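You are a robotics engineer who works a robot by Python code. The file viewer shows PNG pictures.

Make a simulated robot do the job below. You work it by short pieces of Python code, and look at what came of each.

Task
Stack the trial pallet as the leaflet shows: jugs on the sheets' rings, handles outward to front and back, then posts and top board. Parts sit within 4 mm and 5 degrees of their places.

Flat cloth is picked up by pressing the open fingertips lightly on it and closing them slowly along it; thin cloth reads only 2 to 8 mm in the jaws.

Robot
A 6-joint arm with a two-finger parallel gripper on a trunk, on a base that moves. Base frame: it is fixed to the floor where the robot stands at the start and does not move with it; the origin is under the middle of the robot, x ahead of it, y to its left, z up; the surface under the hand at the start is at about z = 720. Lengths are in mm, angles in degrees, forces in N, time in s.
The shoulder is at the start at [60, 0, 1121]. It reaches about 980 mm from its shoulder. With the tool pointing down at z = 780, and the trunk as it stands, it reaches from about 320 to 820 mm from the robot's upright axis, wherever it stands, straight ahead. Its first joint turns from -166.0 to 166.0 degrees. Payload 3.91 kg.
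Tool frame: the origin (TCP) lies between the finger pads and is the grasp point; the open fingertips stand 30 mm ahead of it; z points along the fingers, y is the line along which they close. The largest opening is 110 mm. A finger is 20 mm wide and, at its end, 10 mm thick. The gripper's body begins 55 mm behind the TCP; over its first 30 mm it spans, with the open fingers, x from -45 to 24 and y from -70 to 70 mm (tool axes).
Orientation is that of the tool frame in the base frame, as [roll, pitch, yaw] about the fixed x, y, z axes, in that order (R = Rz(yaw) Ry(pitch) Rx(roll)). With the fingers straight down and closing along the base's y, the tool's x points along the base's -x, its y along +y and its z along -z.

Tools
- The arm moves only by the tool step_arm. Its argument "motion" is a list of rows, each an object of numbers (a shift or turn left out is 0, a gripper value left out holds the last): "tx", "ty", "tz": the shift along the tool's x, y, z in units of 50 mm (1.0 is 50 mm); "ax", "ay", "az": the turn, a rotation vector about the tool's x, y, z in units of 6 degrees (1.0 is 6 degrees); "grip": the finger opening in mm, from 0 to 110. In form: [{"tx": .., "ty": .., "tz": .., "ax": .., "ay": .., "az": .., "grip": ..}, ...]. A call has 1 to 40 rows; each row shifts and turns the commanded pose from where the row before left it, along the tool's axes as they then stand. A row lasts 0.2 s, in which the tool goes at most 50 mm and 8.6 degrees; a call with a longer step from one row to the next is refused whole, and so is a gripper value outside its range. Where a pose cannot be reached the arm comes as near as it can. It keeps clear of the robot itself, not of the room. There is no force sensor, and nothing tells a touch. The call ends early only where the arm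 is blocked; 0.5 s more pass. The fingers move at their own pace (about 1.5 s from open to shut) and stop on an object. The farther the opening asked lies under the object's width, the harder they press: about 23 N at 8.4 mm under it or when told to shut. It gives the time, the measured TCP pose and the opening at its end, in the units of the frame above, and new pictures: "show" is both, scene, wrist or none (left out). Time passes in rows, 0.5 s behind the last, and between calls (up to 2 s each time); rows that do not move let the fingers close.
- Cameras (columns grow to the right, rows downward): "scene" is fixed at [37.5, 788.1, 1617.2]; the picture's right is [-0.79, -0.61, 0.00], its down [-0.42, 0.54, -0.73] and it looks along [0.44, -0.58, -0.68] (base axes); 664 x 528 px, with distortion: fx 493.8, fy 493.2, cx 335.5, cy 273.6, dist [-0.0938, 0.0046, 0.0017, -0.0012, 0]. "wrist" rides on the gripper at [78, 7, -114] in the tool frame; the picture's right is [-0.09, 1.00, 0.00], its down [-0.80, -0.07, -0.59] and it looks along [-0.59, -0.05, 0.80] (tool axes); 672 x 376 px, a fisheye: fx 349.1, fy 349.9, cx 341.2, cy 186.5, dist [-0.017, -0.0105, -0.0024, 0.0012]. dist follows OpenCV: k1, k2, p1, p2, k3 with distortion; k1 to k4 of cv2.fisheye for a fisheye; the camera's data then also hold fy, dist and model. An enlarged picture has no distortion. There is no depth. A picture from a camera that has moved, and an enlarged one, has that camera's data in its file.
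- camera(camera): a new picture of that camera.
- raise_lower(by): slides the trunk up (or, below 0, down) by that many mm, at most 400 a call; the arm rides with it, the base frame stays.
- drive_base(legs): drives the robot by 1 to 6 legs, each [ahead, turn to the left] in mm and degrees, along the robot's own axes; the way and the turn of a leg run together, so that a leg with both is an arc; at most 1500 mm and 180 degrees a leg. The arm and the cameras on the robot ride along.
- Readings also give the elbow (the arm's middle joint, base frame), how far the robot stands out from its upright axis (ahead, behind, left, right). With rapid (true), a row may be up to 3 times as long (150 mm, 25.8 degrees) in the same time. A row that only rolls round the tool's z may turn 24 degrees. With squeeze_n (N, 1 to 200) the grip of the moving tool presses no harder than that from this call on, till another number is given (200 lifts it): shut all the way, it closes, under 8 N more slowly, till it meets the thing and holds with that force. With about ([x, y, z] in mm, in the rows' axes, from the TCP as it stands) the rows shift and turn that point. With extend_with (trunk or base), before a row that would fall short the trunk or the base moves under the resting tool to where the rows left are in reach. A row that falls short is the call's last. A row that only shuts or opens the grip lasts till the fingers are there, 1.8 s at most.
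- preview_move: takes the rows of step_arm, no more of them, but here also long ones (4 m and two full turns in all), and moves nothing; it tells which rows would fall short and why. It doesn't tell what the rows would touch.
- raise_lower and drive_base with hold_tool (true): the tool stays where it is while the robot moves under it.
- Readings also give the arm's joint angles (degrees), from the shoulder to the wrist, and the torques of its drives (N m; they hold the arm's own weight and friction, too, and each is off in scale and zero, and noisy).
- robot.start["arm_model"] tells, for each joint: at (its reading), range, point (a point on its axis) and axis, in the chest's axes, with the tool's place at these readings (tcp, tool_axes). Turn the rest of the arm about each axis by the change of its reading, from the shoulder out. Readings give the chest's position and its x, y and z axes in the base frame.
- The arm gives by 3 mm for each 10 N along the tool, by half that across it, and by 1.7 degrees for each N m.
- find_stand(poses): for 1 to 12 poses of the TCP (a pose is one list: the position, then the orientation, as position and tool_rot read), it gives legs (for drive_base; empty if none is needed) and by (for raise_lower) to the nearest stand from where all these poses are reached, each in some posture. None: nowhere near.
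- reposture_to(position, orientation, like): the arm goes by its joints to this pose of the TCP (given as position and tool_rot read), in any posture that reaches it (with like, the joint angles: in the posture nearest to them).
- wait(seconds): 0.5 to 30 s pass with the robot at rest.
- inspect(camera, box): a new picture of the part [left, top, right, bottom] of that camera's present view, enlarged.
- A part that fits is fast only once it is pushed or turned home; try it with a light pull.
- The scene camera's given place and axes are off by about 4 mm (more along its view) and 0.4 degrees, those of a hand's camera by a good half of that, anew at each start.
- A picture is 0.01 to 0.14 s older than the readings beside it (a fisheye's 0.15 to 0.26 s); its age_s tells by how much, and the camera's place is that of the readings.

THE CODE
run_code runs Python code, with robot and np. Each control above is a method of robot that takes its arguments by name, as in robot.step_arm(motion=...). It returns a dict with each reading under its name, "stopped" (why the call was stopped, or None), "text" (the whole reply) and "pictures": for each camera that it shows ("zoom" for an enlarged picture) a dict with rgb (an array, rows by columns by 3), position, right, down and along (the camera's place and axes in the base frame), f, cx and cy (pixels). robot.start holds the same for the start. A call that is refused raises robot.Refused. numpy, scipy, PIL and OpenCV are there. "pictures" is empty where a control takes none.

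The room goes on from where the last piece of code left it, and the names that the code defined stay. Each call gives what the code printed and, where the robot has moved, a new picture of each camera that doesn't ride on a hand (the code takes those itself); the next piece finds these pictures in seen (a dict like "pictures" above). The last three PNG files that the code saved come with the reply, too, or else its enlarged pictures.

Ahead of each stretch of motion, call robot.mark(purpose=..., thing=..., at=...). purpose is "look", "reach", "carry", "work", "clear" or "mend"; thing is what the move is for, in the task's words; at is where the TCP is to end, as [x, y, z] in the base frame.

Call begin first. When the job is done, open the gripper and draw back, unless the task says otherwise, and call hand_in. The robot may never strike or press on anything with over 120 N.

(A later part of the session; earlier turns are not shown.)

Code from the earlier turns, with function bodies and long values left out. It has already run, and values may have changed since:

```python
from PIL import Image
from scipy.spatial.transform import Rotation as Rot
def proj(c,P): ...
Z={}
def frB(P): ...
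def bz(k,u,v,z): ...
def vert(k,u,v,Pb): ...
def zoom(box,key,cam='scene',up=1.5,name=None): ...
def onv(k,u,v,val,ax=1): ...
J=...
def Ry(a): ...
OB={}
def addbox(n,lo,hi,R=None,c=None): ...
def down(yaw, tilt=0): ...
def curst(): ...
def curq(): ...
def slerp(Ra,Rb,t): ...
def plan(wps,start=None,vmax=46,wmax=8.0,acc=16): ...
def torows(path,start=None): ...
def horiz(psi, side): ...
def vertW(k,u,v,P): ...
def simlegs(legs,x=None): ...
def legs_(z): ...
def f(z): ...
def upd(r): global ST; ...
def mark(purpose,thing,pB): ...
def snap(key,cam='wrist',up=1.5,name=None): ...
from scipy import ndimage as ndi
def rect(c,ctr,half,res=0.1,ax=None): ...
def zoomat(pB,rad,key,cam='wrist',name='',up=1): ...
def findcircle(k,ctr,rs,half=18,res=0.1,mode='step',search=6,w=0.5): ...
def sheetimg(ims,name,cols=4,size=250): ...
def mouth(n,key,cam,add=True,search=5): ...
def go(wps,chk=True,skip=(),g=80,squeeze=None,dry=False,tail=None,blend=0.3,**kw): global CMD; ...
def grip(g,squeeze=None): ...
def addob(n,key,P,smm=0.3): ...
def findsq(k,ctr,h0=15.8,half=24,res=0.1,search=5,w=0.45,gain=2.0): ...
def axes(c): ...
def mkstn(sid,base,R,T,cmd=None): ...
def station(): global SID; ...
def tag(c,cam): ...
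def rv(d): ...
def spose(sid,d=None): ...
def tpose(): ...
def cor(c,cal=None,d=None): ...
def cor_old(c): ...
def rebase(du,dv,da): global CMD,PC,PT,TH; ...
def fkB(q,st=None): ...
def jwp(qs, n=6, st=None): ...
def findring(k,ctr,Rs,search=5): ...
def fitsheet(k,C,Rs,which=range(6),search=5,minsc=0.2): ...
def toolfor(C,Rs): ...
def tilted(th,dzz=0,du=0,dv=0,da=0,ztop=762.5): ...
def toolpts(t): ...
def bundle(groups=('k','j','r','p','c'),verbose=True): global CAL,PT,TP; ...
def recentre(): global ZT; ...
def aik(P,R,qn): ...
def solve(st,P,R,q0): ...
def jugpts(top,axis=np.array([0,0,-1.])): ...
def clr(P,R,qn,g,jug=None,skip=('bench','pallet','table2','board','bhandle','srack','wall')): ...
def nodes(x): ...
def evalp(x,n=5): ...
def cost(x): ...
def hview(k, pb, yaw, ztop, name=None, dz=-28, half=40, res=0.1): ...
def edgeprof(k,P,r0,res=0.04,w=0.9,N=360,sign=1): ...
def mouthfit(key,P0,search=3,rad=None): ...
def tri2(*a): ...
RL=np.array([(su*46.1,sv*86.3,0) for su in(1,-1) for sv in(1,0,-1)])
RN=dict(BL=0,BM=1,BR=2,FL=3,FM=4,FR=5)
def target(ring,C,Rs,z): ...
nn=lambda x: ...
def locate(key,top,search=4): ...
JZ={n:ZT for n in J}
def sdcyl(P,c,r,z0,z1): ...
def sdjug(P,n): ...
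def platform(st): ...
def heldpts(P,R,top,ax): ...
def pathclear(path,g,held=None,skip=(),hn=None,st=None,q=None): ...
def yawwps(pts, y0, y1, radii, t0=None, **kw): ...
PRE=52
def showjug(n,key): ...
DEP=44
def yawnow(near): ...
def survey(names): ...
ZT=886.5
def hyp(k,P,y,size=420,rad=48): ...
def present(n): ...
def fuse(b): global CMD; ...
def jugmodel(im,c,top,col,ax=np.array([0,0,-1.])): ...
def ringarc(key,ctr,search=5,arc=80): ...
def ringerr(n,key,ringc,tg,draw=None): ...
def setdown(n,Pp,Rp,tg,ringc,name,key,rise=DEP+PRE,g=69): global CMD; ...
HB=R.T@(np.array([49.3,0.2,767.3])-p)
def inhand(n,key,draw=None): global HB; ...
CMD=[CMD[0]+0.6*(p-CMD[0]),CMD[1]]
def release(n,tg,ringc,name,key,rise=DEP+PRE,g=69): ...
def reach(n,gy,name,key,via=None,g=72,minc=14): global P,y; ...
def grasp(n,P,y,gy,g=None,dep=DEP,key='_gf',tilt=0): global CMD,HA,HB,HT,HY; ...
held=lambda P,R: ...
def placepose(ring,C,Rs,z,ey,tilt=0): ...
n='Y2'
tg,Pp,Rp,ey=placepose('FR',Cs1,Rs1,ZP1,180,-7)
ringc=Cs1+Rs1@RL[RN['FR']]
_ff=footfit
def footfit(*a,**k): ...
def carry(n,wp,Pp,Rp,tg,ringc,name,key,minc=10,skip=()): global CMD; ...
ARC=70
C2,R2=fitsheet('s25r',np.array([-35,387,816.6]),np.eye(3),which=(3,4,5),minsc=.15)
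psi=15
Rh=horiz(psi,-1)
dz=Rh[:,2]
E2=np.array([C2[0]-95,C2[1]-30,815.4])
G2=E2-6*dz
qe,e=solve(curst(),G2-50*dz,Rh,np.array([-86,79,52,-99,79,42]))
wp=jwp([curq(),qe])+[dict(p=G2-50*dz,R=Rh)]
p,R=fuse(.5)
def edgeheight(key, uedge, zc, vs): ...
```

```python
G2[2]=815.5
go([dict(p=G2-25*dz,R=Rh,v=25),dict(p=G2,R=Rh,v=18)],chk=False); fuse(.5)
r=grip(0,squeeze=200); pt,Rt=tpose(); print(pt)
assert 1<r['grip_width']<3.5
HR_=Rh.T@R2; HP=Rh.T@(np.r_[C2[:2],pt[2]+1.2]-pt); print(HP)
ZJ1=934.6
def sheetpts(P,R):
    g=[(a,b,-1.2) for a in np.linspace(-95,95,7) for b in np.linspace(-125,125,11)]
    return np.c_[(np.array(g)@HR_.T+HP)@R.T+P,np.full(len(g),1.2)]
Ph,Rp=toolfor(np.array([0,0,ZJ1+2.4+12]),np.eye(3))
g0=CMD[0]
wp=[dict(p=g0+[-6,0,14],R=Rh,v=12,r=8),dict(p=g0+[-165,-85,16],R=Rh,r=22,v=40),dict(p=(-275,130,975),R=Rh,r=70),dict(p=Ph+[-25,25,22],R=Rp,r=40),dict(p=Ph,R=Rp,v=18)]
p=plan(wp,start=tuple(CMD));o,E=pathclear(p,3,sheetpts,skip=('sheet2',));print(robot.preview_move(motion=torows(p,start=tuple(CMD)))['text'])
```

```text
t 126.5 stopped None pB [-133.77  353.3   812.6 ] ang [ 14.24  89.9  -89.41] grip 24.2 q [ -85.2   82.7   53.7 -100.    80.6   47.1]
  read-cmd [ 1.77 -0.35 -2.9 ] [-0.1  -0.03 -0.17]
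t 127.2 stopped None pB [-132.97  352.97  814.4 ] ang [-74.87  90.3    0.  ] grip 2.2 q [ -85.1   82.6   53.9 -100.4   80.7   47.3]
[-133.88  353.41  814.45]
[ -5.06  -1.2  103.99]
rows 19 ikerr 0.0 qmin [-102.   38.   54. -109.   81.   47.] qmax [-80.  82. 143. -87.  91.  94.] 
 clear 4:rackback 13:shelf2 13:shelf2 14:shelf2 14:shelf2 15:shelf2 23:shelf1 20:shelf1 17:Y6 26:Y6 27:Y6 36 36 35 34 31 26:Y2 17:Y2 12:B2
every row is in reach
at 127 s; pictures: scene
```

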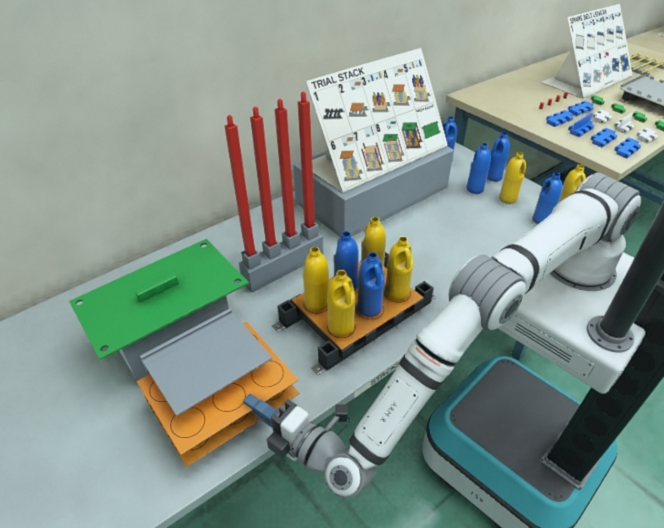

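```python
for k in('shelf1','shelf2','shelf3'): OB[k][0][0]=-12;OB[k][1][0]=74.5
wp=[dict(p=g0+[-6,0,14],R=Rh,v=12,r=8),dict(p=g0+[-176,-85,17],R=Rh,r=22,v=40),dict(p=(-290,140,978),R=Rh,r=70),dict(p=Ph+[-25,25,22],R=Rp,r=40),dict(p=Ph,R=Rp,v=18)]
p=plan(wp,start=tuple(CMD));o,E=pathclear(p,3,sheetpts,skip=('sheet2',));txt=robot.preview_move(motion=torows(p,start=tuple(CMD)))['text'];assert 'every row' in txt
mark('carry','second sheet',Ph-[0,0,12])
go(wp,chk=False); pt,Rt=fuse(.6); del OB['sheet2']
snap('W27'); zoomat((0,0,940),190,'s27',cam='scene',name='b.png',up=1.5)
Cs,Rs=pt+Rt@HP,Rt@HR_;print(Cs,Rot.from_matrix(Rs).as_euler('xyz',degrees=True))
Cs,Rs=fitsheet('s27',Cs,Rs);print(Cs)
zoom([290,0,470,180],'w27a','wrist',name='c.png');
```

```text
rows 19 ikerr 0.0 qmin [-103.   38.   54. -109.   81.   47.] qmax [-80.  82. 143. -86.  92.  94.] 
 clear 4:rackback 13:shelf2 14:shelf2 14:shelf2 15:shelf2 16:shelf2 29:shelf1 27:shelf1 31 37 37 39 38 36 35 32 26:Y2 17:Y2 12:B2
t 131.5 stopped None pB [-98.43 -30.9  948.8 ] ang [-74.87  89.9   -0.  ] grip 2.4 q [ -79.8   40.6  143.6 -109.2   91.3   93.8]
  read-cmd [0.72 0.86 1.  ] [-0.03  0.1   0.15]
[  0.48   1.3  950.16] [-0.04  0.05  0.12]
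  ring 0 [ 1.23 -0.79] r 30.52 s 0.76
  ring 1 [ 1.16 -0.66] r 30.53 s 0.73
  ring 2 [ 1.09 -0.53] r 30.53 s 0.68
  ring 3 [ 1.39 -0.76] r 30.53 s 0.79
  ring 4 [ 1.3  -0.67] r 30.54 s 0.71
  ring 5 [ 1.24 -0.54] r 30.54 s 0.73
 fit [ 1.24 -0.66 -0.03] scale 0.9985 res 0.04
[  1.71   0.64 950.16]
at 131 s; pictures: scene, W27.png, b.png, c.png
```

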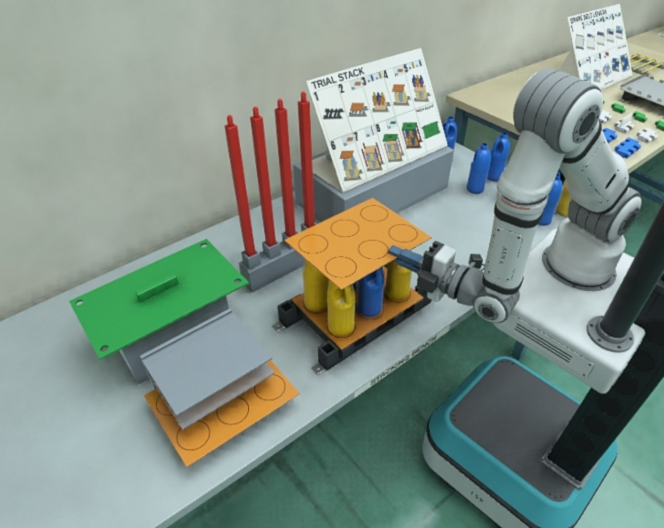

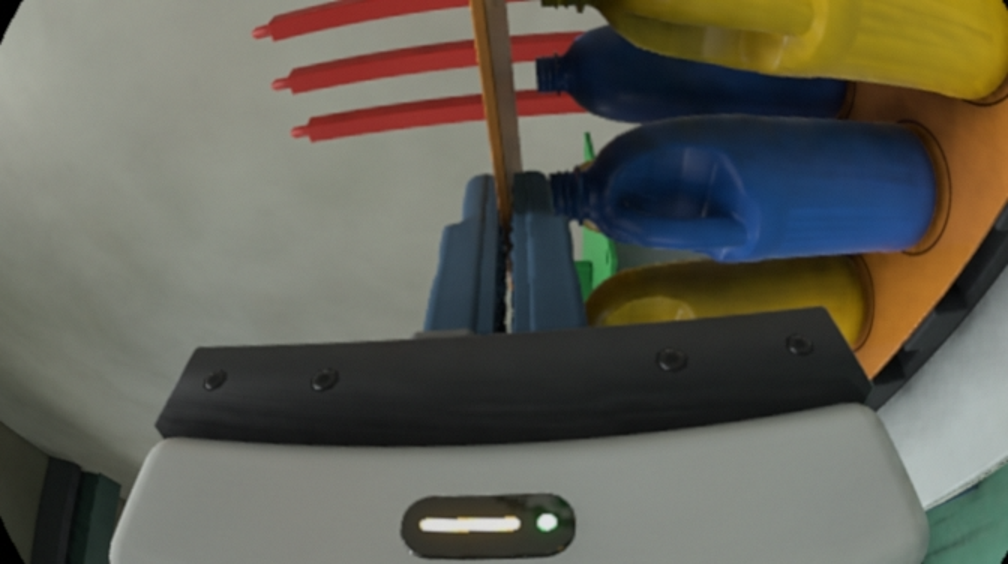

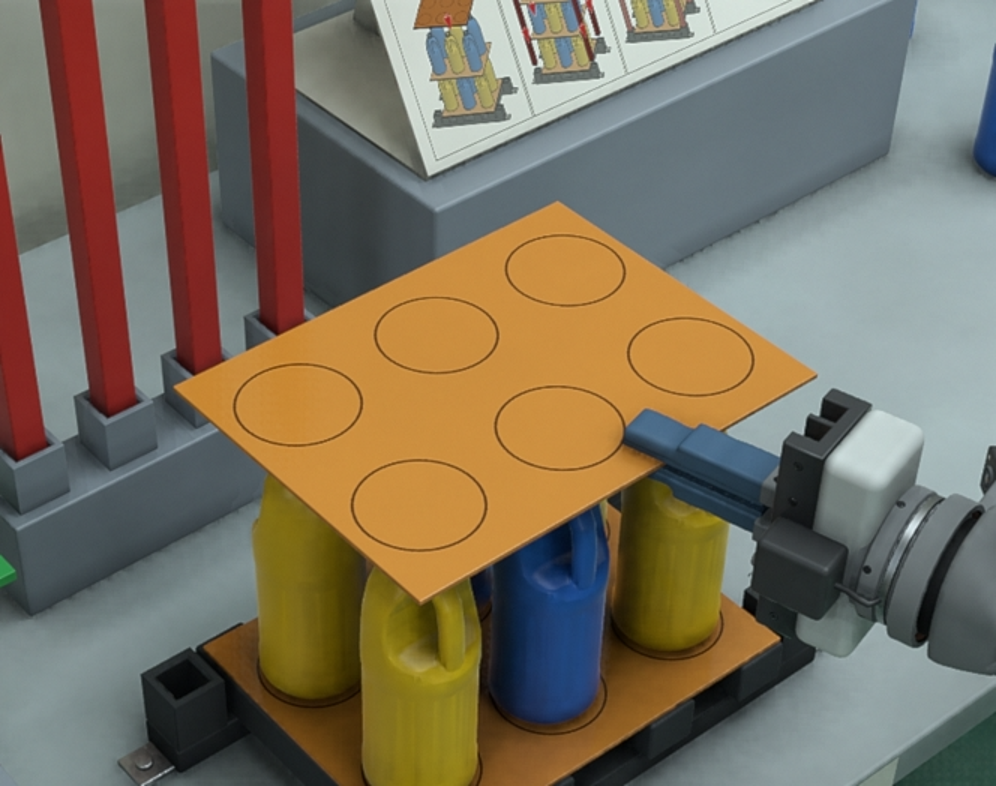

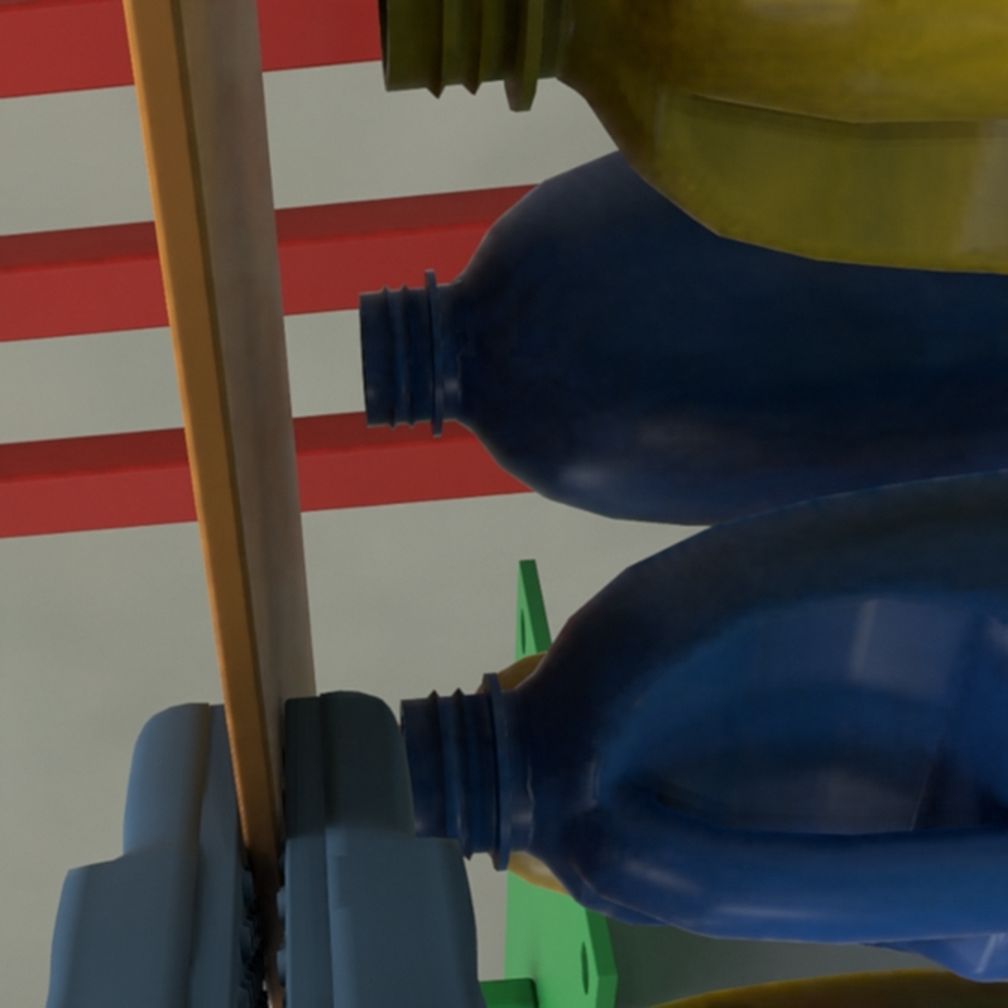

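```python
print('near top',[onv('w27a',*a,-93.5,0) for a in[(124,0),(196,500)]],'near bottom',[onv('w27a',*a,-93.5,0) for a in[(180,0),(237,500)]])
print('far bottom',[onv('w27a',*a,96.5,0) for a in[(257,0),(284,330),(315,690)]])
def vw(k,u,v,pb): return vert(k,u,v,np.array(pb,float))
print('BM top',vw('w27a',360,294,J['B6']),vw('w27a',368,427,J['B6']),'FM',vw('w27a',402,701,J['B2']),'FR',vw('w27a',387,90,J['Y2']))
```

```text
near top [array([ -93.5 , -101.11,  950.7 ]), array([-93.5 , -71.13, 950.62])] near bottom [array([ -93.5 , -100.84,  947.78]), array([-93.5 , -70.85, 947.91])]
far bottom [array([ 96.5 , -34.09, 947.1 ]), array([ 96.5 ,  19.75, 947.28]), array([ 96.5 , 103.06, 947.23])]
BM top [ 49.29 -10.1  934.69] [ 40.14   6.16 934.7 ] FM [-38.56  -6.08 934.7 ] FR [-49.79 -77.87 934.85]
at 131 s; pictures: none, as the robot has not moved
```

```python
Cs[2]=947.5+2.8
HR_=Rt.T@Rs; HP=Rt.T@(Cs-pt)
ZS2=934.7+2.8
Pp,Rp=toolfor(np.array([-0.1,-0.5,ZS2+0.6]),Ry(-0.15)); print(Pp-pt)
go([dict(p=Pp+[0,0,4],R=Rp,v=7,r=2),dict(p=Pp,R=Rp,v=3)],chk=False); pt,Rt=fuse(.6)
def sideview(key,uz,jn):
    zoom([290,0,470,180],key,'wrist',name='c.png')
    c=cor(Z[key]); zz=np.arange(uz-9,uz+7,.05); out=[]
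    for v in(-100,-90,-80):
        uv=proj(c,frB(np.c_[-95+0*zz,v+0*zz,zz])); g=[ndi.map_coordinates(c['rgb'][...,i].astype(float),[uv[:,1],uv[:,0]],order=1) for i in range(3)]
        d=ndi.gaussian_filter1d(g[0]-g[2],3,order=1); out.append(zz[d.argmin()])
    return np.mean(out)
zt=sideview('w28a',ZS2,None);print('top edge z',zt)
zoomat((0,0,940),190,'s28',cam='scene',name='')
Cs,Rs=fitsheet('s28',np.array([0,0,zt]),np.eye(3));print(Cs,pt+Rt@HP)
```

```text
[ -1.85  -1.   -12.58]
t 132.5 stopped None pB [-100.94  -32.43  935.6 ] ang [-74.97  90.2   -0.  ] grip 2.4 q [ -80.2   43.2  143.1 -108.7   92.3   95.9]
  read-cmd [-0.48 -0.78 -0.9 ] [ 0.05 -0.04  0.02]
top edge z 935.4499999999938
  ring 0 [ 2.17 -3.19] r 30.72 s 0.78
  ring 1 [ 2.09 -3.32] r 30.72 s 0.74
  ring 2 [ 2.02 -3.41] r 30.71 s 0.70
  ring 3 [ 1.49 -2.99] r 30.70 s 0.80
  ring 4 [ 1.42 -3.08] r 30.70 s 0.73
  ring 5 [ 1.38 -3.11] r 30.68 s 0.74
 fit [ 1.76 -3.19 -0.08] scale 1.0029 res 0.26
[  1.76  -3.19 935.45] [ -0.3   -0.91 938.04]
at 132 s; pictures: scene, c.png
```

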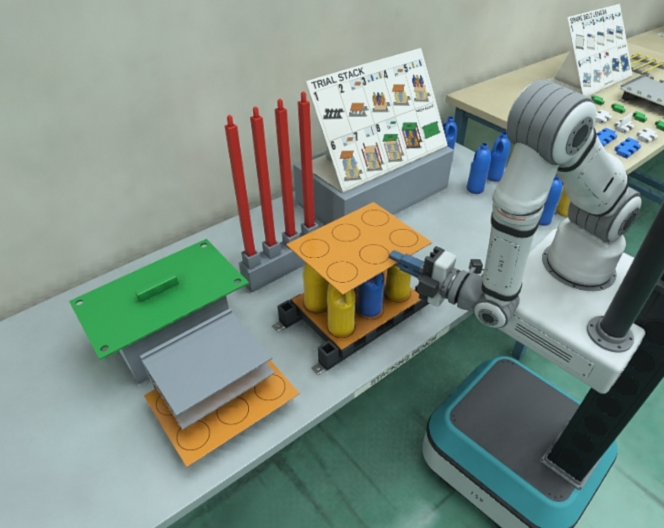

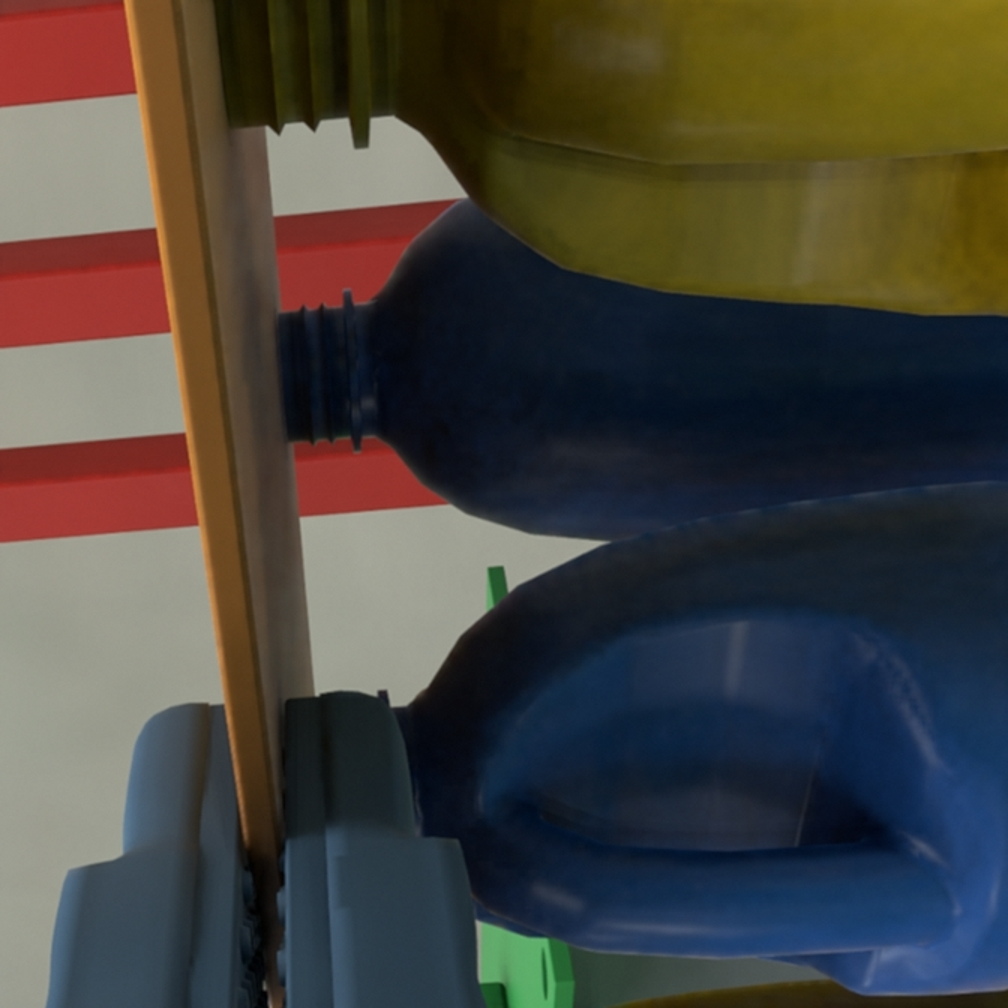

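```python
print('near top',[onv('w28a',*a,-95,0) for a in[(126,0),(198,500)]])
Cs,Rs=fitsheet('s28',np.array([0,0,937.7]),np.eye(3));print(Cs)
assert np.hypot(*Cs[:2])<2.2
Pw=CMD[0]-45*Rp[:,2]
mark('clear','second sheet',Pw)
grip(18)
go([dict(p=Pw,R=Rp,v=22)],chk=False); fuse(.35)
zoomat((0,0,940),190,'s29',cam='scene',name='b.png',up=1.5)
Cs2,Rs2=fitsheet('s29',np.array([0,0,ZS2]),np.eye(3));print(Cs2)
zoom([290,0,470,180],'w29a','wrist',name='c.png');
```

```text
near top [array([ -95.  , -102.46,  937.8 ]), array([-95.  , -72.32, 937.72])]
  ring 0 [-0.   -1.65] r 30.62 s 0.78
  ring 1 [-0.08 -1.49] r 30.61 s 0.74
  ring 2 [-0.16 -1.29] r 30.60 s 0.70
  ring 3 [-0.38 -1.45] r 30.60 s 0.80
  ring 4 [-0.45 -1.26] r 30.60 s 0.73
  ring 5 [-0.49 -1.  ] r 30.58 s 0.74
 fit [-0.26 -1.36 -0.08] scale 0.9995 res 0.26
[ -0.26  -1.36 937.7 ]
t 133.2 stopped None pB [-100.89  -32.21  935.1 ] ang [-74.97  90.3   -0.  ] grip 18.2 q [ -80.2   43.3  143.  -108.7   92.3   96. ]
t 134.4 stopped None pB [-144.17  -43.84  935.7 ] ang [-74.97  90.3   -0.  ] grip 18.2 q [ -88.7   43.3  144.8 -100.2   91.7   97.9]
  read-cmd [-0.15 -0.2  -0.55] [ 0.08 -0.14  0.02]
  ring 0 [-0.41 -1.53] r 30.56 s 0.77
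  ring 1 [-0.41 -1.4 ] r 30.55 s 0.72
  ring 2 [-0.4  -1.26] r 30.55 s 0.69
  ring 3 [-0.39 -1.61] r 30.57 s 0.79
  ring 4 [-0.38 -1.49] r 30.55 s 0.76
  ring 5 [-0.37 -1.36] r 30.56 s 0.73
 fit [-0.39 -1.44  0.02] scale 0.9989 res 0.07
[ -0.39  -1.44 937.5 ]
at 134 s; pictures: scene, b.png, c.png
```

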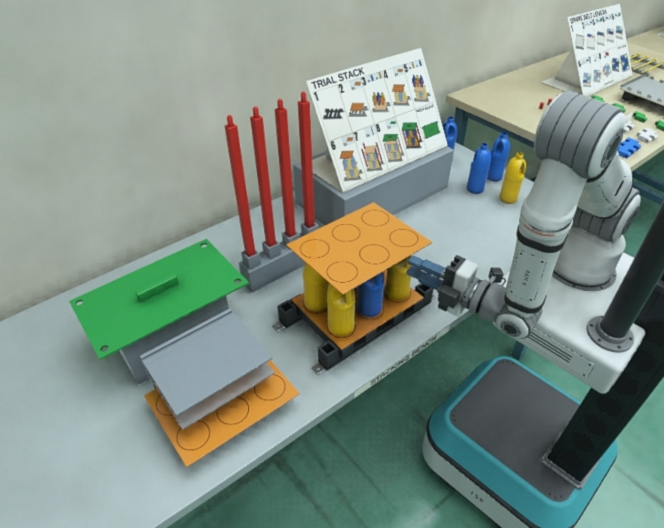

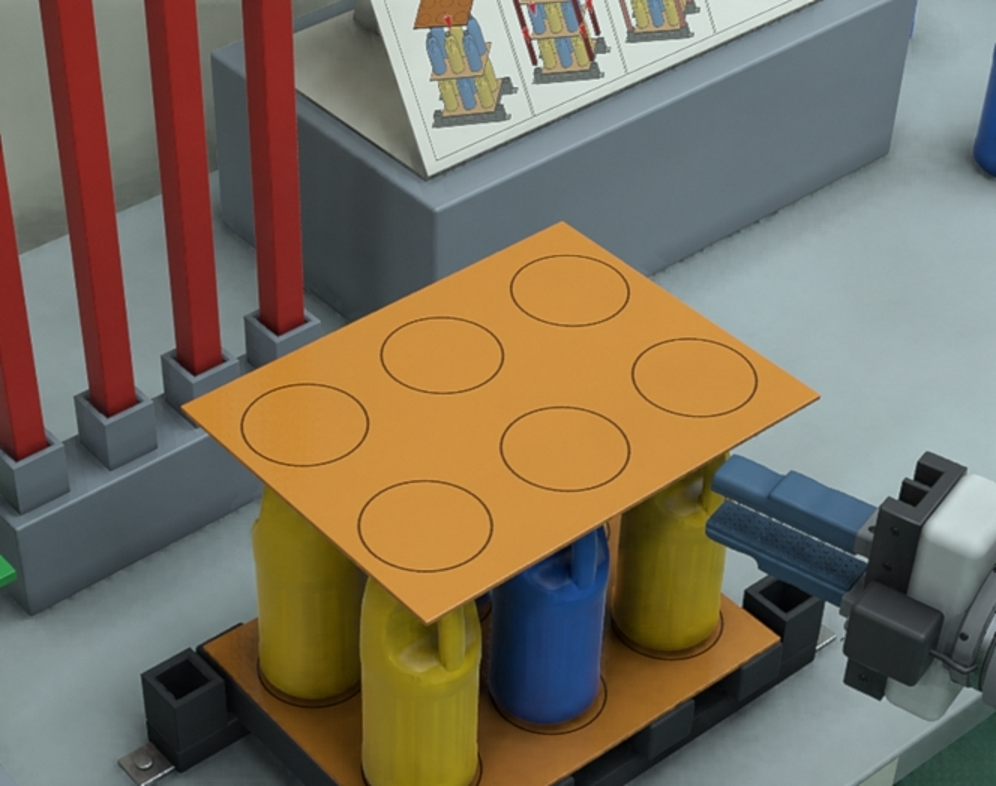

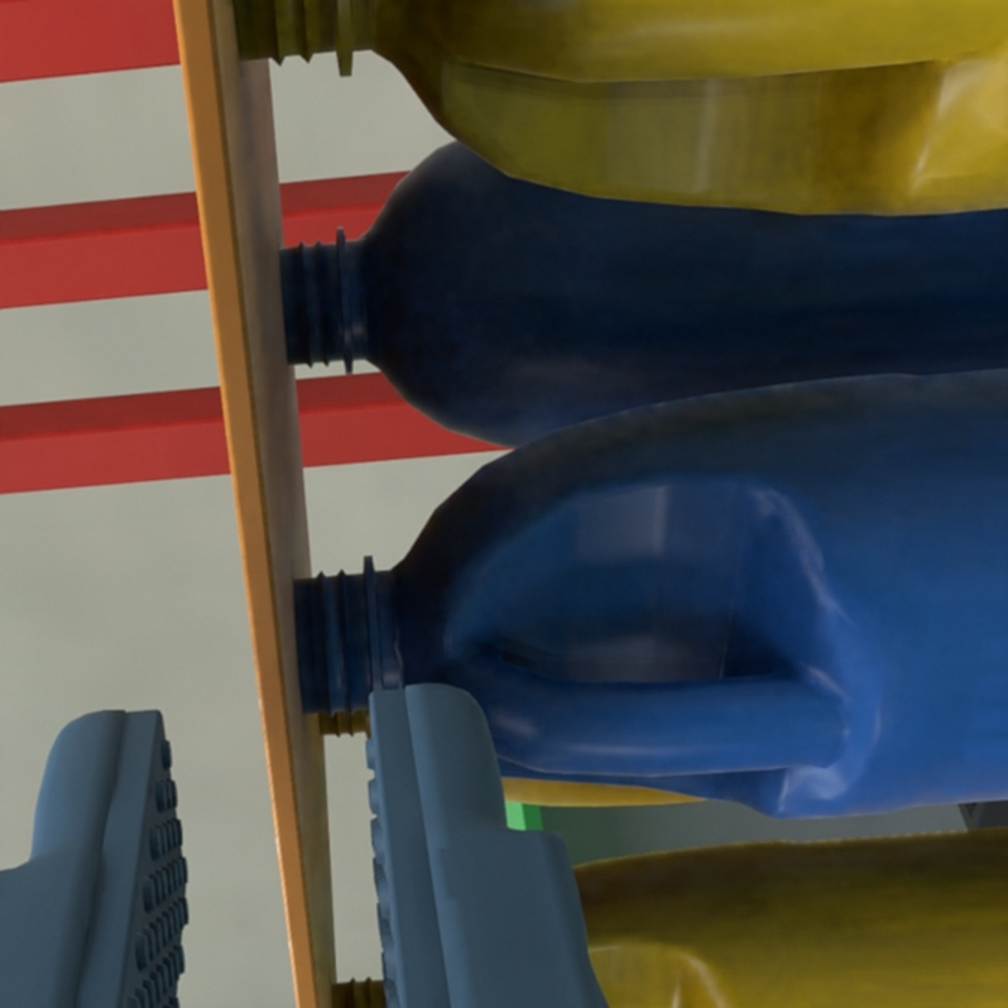

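```python
addbox('deck',(-96,-127,ZS2-3),(95,124,ZS2))
ZP2=ZS2+0.2
n='B4'; pre=np.array([J[n][0],J[n][1],ZT+PRE])
q0=curq(); qe,e=solve(curst(),pre,down(195),[34,40,98,0,45,-40]); print(qe,e)
qm=np.array([-68,17,138,-72,72,70.]); qm2=np.array([-20,8,126,-22,56,15.])
wp=jwp([q0,qm,qm2,qe],n=10)+[dict(p=pre,R=down(195))]
wp[0]['g']=72
for w in wp: print(w['p'].round(),w['R'][:,2])
p=plan(wp,start=tuple(CMD));o,E=pathclear(p,24);print(robot.preview_move(motion=torows(p,start=tuple(CMD))[:40])['text'])
```

```text
[ 34.9   32.78  98.16   0.    49.07 -43.77] 0.0
[-98. -73. 980.] [ 0.99 -0.06 -0.14]
[ -63. -116. 1006.] [ 0.89 -0.31 -0.33]
[ -39. -161. 1017.] [ 0.7  -0.47 -0.54]
[ -23. -205. 1017.] [ 0.45 -0.54 -0.71]
[  -7. -243. 1012.] [ 0.2  -0.49 -0.85]
[  25. -277. 1010.] [ 0.04 -0.36 -0.93]
[  72. -325. 1007.] [-0.03 -0.22 -0.98]
[ 124. -401.  999.] [-0.04 -0.1  -0.99]
[ 162. -511.  979.] [-0.02 -0.03 -1.  ]
[ 166. -650.  938.] [-0.  0. -1.]
rows 26 ikerr 0.0 qmin [-88.   7.  98. -99.  49. -44.] qmax [ 35.  42. 144.   0.  90.  97.] 
 clear 34 22:deck 6:deck -8:deck -1:deck 8:deck 14:deck 21:deck 33 47 60 72 85 99 115 139 169 156 137 121 107 79 45 30 29:B4 33
every row is in reach
at 134 s; pictures: scene
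```

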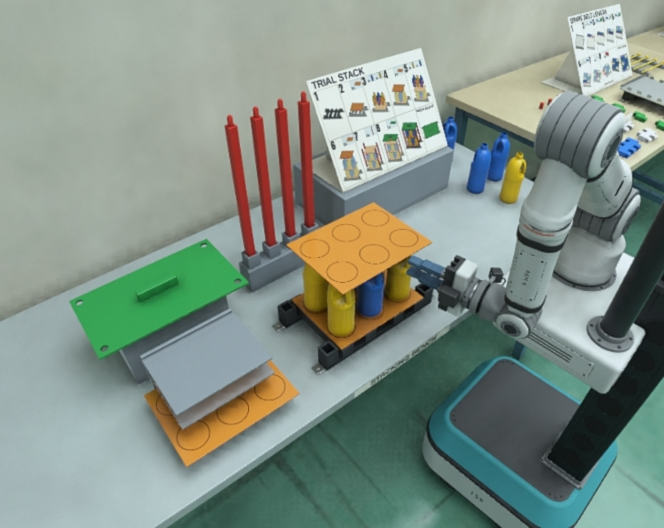

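```python
P1=CMD[0]+[0,22,70]; q1,e=solve(curst(),P1,CMD[1],q0);print(q1,e)
qm=np.array([-66,11,136,-68,72,66.]); qm2=np.array([-20,7,124,-22,57,15.])
wp=[dict(p=P1,R=CMD[1],r=30)]+jwp([q1,qm,qm2,qe],n=10)+[dict(p=pre,R=down(195))]
wp[4]['g']=72
p=plan(wp,start=tuple(CMD));o,E=pathclear(p,20);txt=robot.preview_move(motion=torows(p,start=tuple(CMD))[:40])['text'];print(txt)
if min(o)[0]>15 and 'every row' in txt:
    mark('reach','blue jug',pre-[0,0,PRE+DEP]); go(wp,chk=False); P,y=showjug(n,'30m'); fuse(.4)
```

```text
[ -88.31   29.96  143.75 -100.55   89.01   83.78] 0.0
rows 27 ikerr 0.0 qmin [ -89.    5.   98. -100.   49.  -44.] qmax [ 35.  41. 145.   0.  91.  96.] 
 clear 16:deck 23:deck 48 57 63 68 71 72 74 77 58 66 75 86 99 116 141 170 159 141 124 109 82 48 32 29:B4 33
every row is in reach
t 140.2 stopped None pB [ 166.77 -649.73  938.9 ] ang [-164.67    0.1    -0.2 ] grip 72.3 q [ 34.7  32.8  98.   -0.3  49.3 -43.8]
  read-cmd [0.47 0.66 0.4 ] [-0.15  0.17  0.33]
w30m mouth [ 166.75 -653.49  886.5 ] r 8.261 sc 0.98 phase 0.3 snr 90 camdz 168
scene [ 165.78 -650.49  886.5 ] sc 0.80 tri [ 167.58 -653.38  884.74] 0.05 true r 8.348
B4 yaw 20.276529453637146 (coarse 15 )
at 140 s; pictures: scene, a.png
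```

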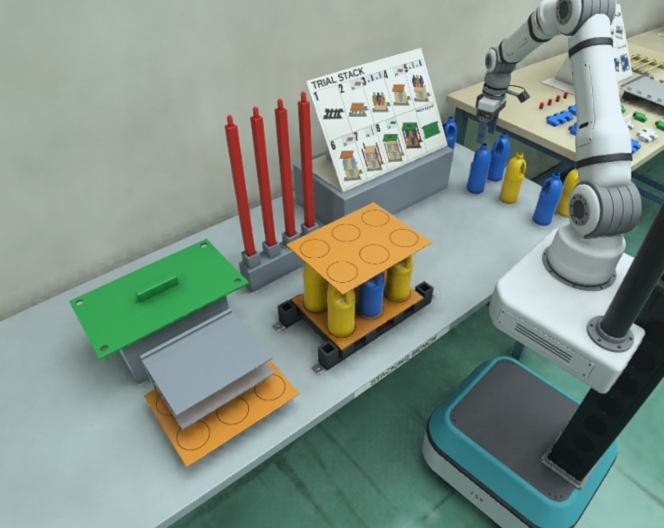

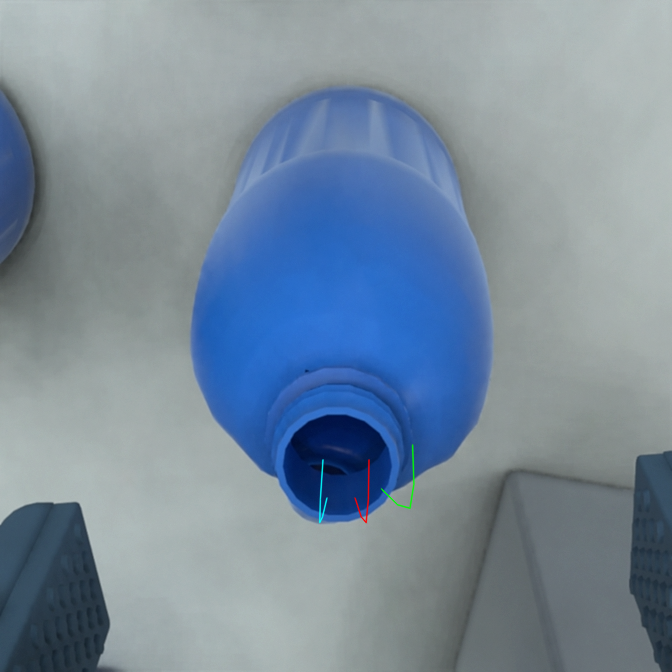

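```python
J['B4'][2]=0.3
rem=['B4','B3','B5','B1','Y1','Y3']
zoomat((170,-700,850),170,'s30',cam='scene',name='')
ims=[hyp('s0jug',np.array([*J[m][:2],ZT]),J[m][2],330) for m in rem]
Image.fromarray(np.vstack([np.hstack(ims[:3]),np.hstack(ims[3:])])).save('b.png')
ims=[hyp(k,np.array([*J[m][:2],ZT]),J[m][2],330) for m,k in(('B4','W1'),('B3','W1'),('B4','s0Y3'),('B1','w1B1'),('Y3','w1Y3'),('Y3','W1'))]
Image.fromarray(np.vstack([np.hstack(ims[:3]),np.hstack(ims[3:])])).save('c.png')
```

```text
at 140 s; pictures: b.png, c.png
```

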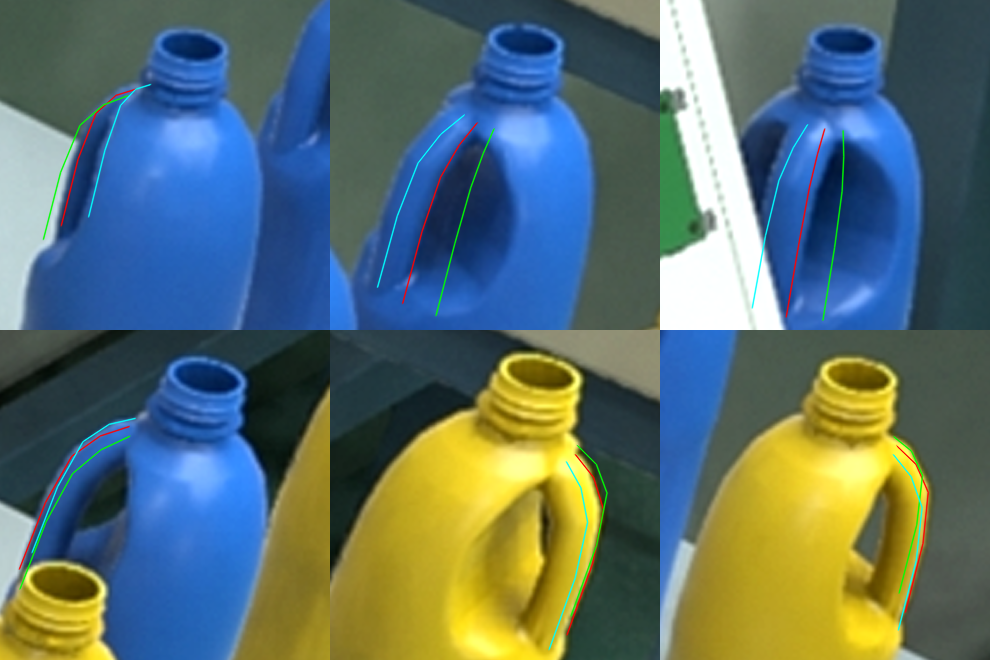

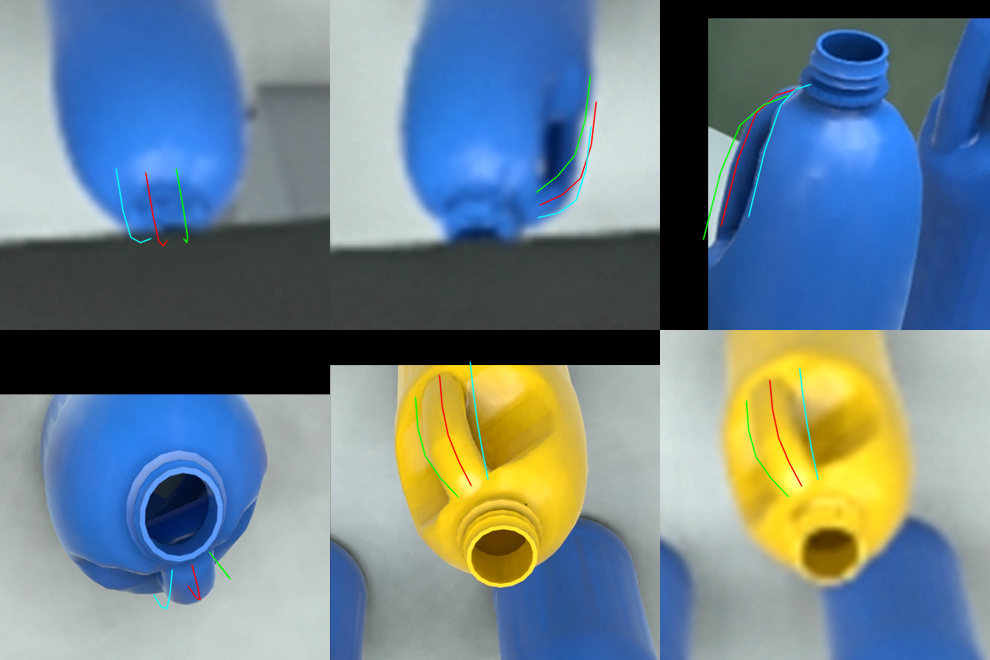

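```python
J['B3'][2]=83;J['B5'][2]=112;J['B1'][2]=21
n='B4'
grasp(n,np.array([166.7,-653.0,ZT]),0.3,180.3)
tg,Pp,Rp,ey=placepose('BL',Cs2,Rs2,ZP2,180); ringc=Cs2+Rs2@RL[RN['BL']]
g0=CMD[0]; zt=Pp[2]+32
wp=[dict(p=g0+[-4,5,70],R=Rp,r=50,v=38),dict(p=(85,-280,zt+4),R=Rp,r=120),dict(p=Pp+[2,-15,30],R=Rp,r=22),dict(p=Pp+[0,0,9],R=Rp,v=20)]
carry(n,wp,Pp,Rp,tg,ringc,'blue jug','31m')
reach('B5',110,'blue jug','32m',via=[(70,-250,1160),(200,-660,1030),(310,-712,965)])
```

```text
rows 7 ikerr 0.0 qmin [ 35.  33.  98.  -0.  38. -42.] qmax [ 35.  42. 100.   0.  49. -29.] 
 clear 52 46 39 29:B3 28:B3 28:B3 28:B3
t 142.1 stopped None pB [ 168.04 -652.41  840.9 ] ang [-179.57    0.      0.1 ] grip 72.3 q [ 35.   42.   99.7   0.2  38.3 -29.6]
  read-cmd [ 1.34  0.59 -1.6 ] [ 0.   -0.1   0.13]
  HB [  1.24  -0.7  122.17]
t 143.6 stopped None pB [ 168.06 -652.92  841.6 ] ang [-179.57    0.      0.1 ] grip 54.7 q [ 35.1  42.   99.6   0.2  38.4 -29.7]
  foot in hand [  1.98  -0.14 122.17] squash 0.962 inl 1.00
rows 22 ikerr 0.0 qmin [-46.   6.  80.   0.  39. -29.] qmax [ 35.  41. 116.   0.  71.  52.] 
 clear 37 40 52 49 58 67 76 90 106 123 139 123 83 47 34 33 32 32 31 29:deck 18:deck 9:deck
t 148.4 stopped None pB [  48.11   85.31 1069.7 ] ang [179.93  -0.1   -0.1 ] grip 54.4 q [-46.   30.2  80.1   0.   69.5  52. ]
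  read-cmd [ 0.28 -0.28  0.83] [ 0.1  0.1 -0.2]
  foot in hand [  2.02  -0.14 122.17] squash 0.963 inl 0.99
  ring seen [-0.64  1.66  0.  ] inl 1.00
  hover [ 0.65 -1.87  9.69]
t 149.3 stopped None pB [  47.71   86.96 1060.1 ] ang [179.93  -0.1   -0.1 ] grip 54.4 q [-46.1  30.8  80.6   0.1  68.4  52.1]
  read-cmd [ 0.23  0.38 -0.57] [ 0.1  0.1 -0.2]
  foot in hand [  1.99  -0.16 122.17] squash 0.965 inl 1.00
  ring seen [-0.36 -0.23  0.  ] inl 0.96
  down [0.38 1.79 0.45]
t 149.9 stopped None pB [  48.28   85.87 1060.2 ] ang [-179.97   -0.1    -0.1 ] grip 54.4 q [-46.   30.7  80.7   0.1  68.4  52. ]
  read-cmd [ 0.86  0.49 -0.66] [ 0.1  0.1 -0.1]
  foot in hand [  1.99  -0.15 122.17] squash 0.964 inl 1.00
  ring seen [ 0.01 -1.41  0.  ] inl 0.98
  corrected [0.41 1.79 0.67]
t 150.4 stopped None pB [  48.36   85.99 1060.  ] ang [-179.97   -0.1    -0.1 ] grip 69.8 q [-46.   30.7  80.7   0.1  68.4  52. ]
t 151.9 stopped None pB [  47.47   87.11 1159.3 ] ang [179.93  -0.2   -0.1 ] grip 69.8 q [-46.   28.4  69.2   0.1  82.3  52.1]
  read-cmd [-0.49  1.49  2.63] [ 0.15  0.09 -0.13]
w31m mouth [  46.08   86.7  1105.2 ] r 8.192 sc 0.99 phase -0.1 snr 53 camdz 169
scene [  45.63   86.54 1105.2 ] sc 0.99 tri [  45.95   86.56 1105.12] 0.21 true r 8.196
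B4 PLACED mouth-target [ 0.1   1.12 -0.08] yaw err -0.1 | foot-ring [0.98 1.31] inl 1.00 0.98 target-ring [0.17 0.57]
rows 24 ikerr 0.0 qmin [-45.   2.  39.   0.  62.  28.] qmax [ 34.  64. 108.   0.  81.  52.] 
 clear 25:B4 21:B4 31 66 104 140 151 172 200 219 226 206 187 168 149 130 111 89 76 71 62 39 31 29:leaf
t 157.1 stopped None pB [ 357.42 -706.91  937.2 ] ang [110.13  -0.1   -0.1 ] grip 72.8 q [31.6 65.2 35.6  0.  79.3 44.2]
  read-cmd [ 4.17  0.61 -1.3 ] [ 0.13 -0.06  0.13]
w32m mouth [ 352.3  -708.73  886.5 ] r 8.173 sc 1.00 phase 5.8 snr 57 camdz 166
scene [ 353.28 -707.63  886.5 ] sc 0.99 tri [ 352.76 -708.09  886.69] 0.71 true r 8.164
B5 yaw 105.82599863969178 (coarse 112 )
at 157 s; pictures: scene, g.png, f.png, a.png
```

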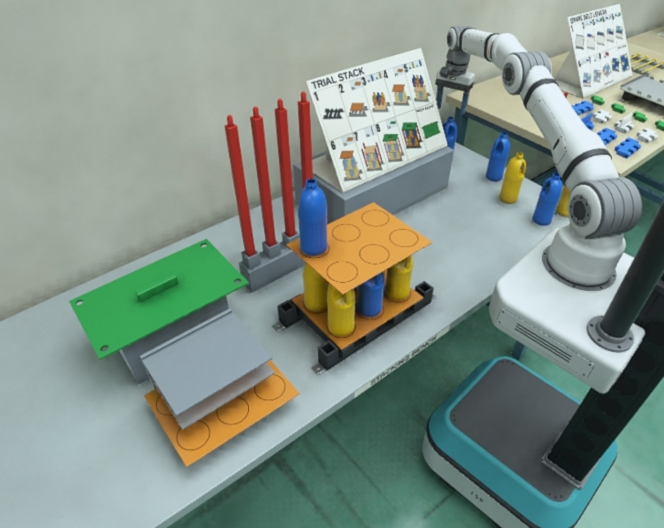

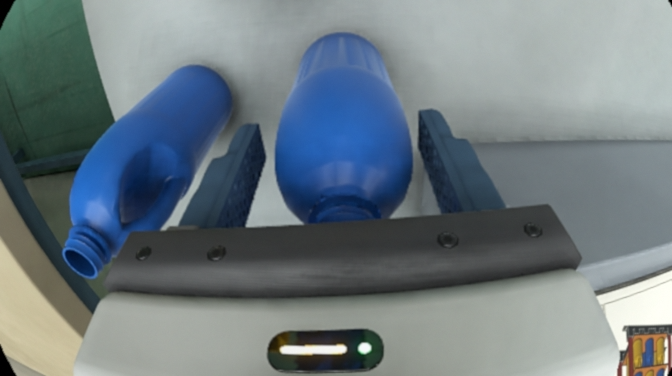

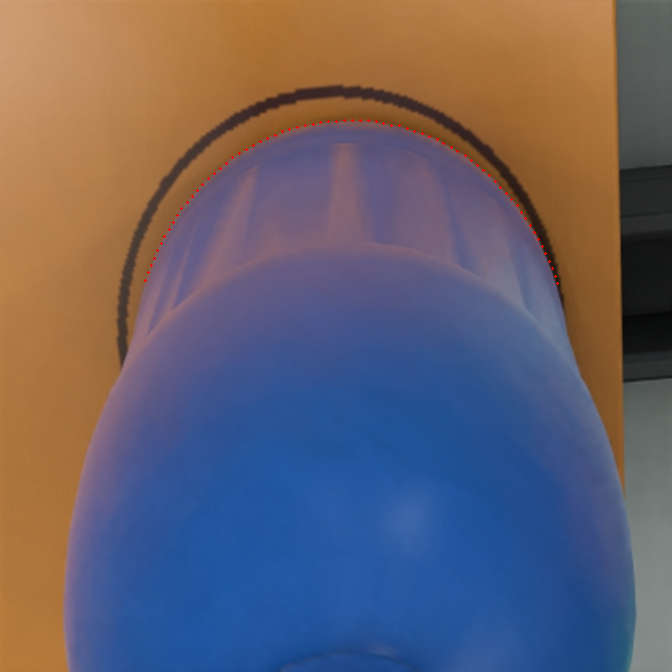

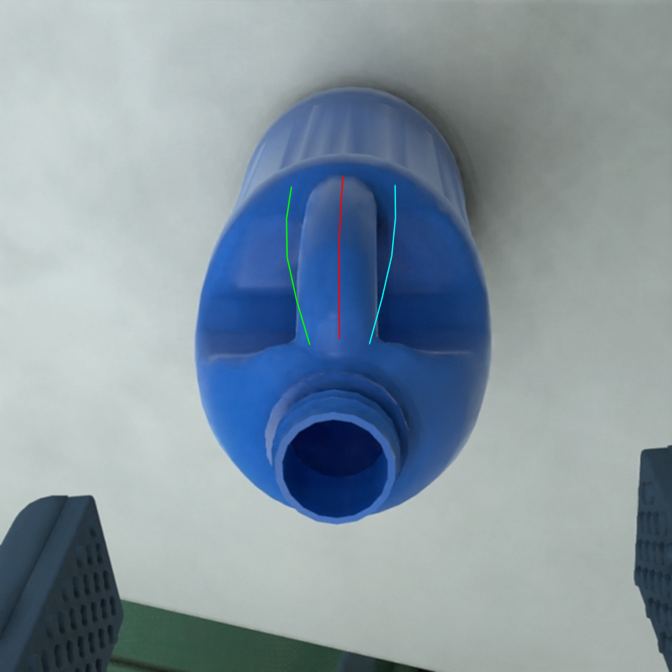

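```python
print('leaf corner',bz('s0jug',229,217,861),'box corner',bz('s0jug',258,238,859))
zoomat((300,-600,900),110,'s32',cam='scene',name='b.png',up=1.3)
snap('W32',name='c.png',up=1.2);
```

```text
leaf corner [ 260.08 -590.7   861.  ] box corner [ 231.83 -587.46  859.  ]
at 157 s; pictures: b.png, c.png
```

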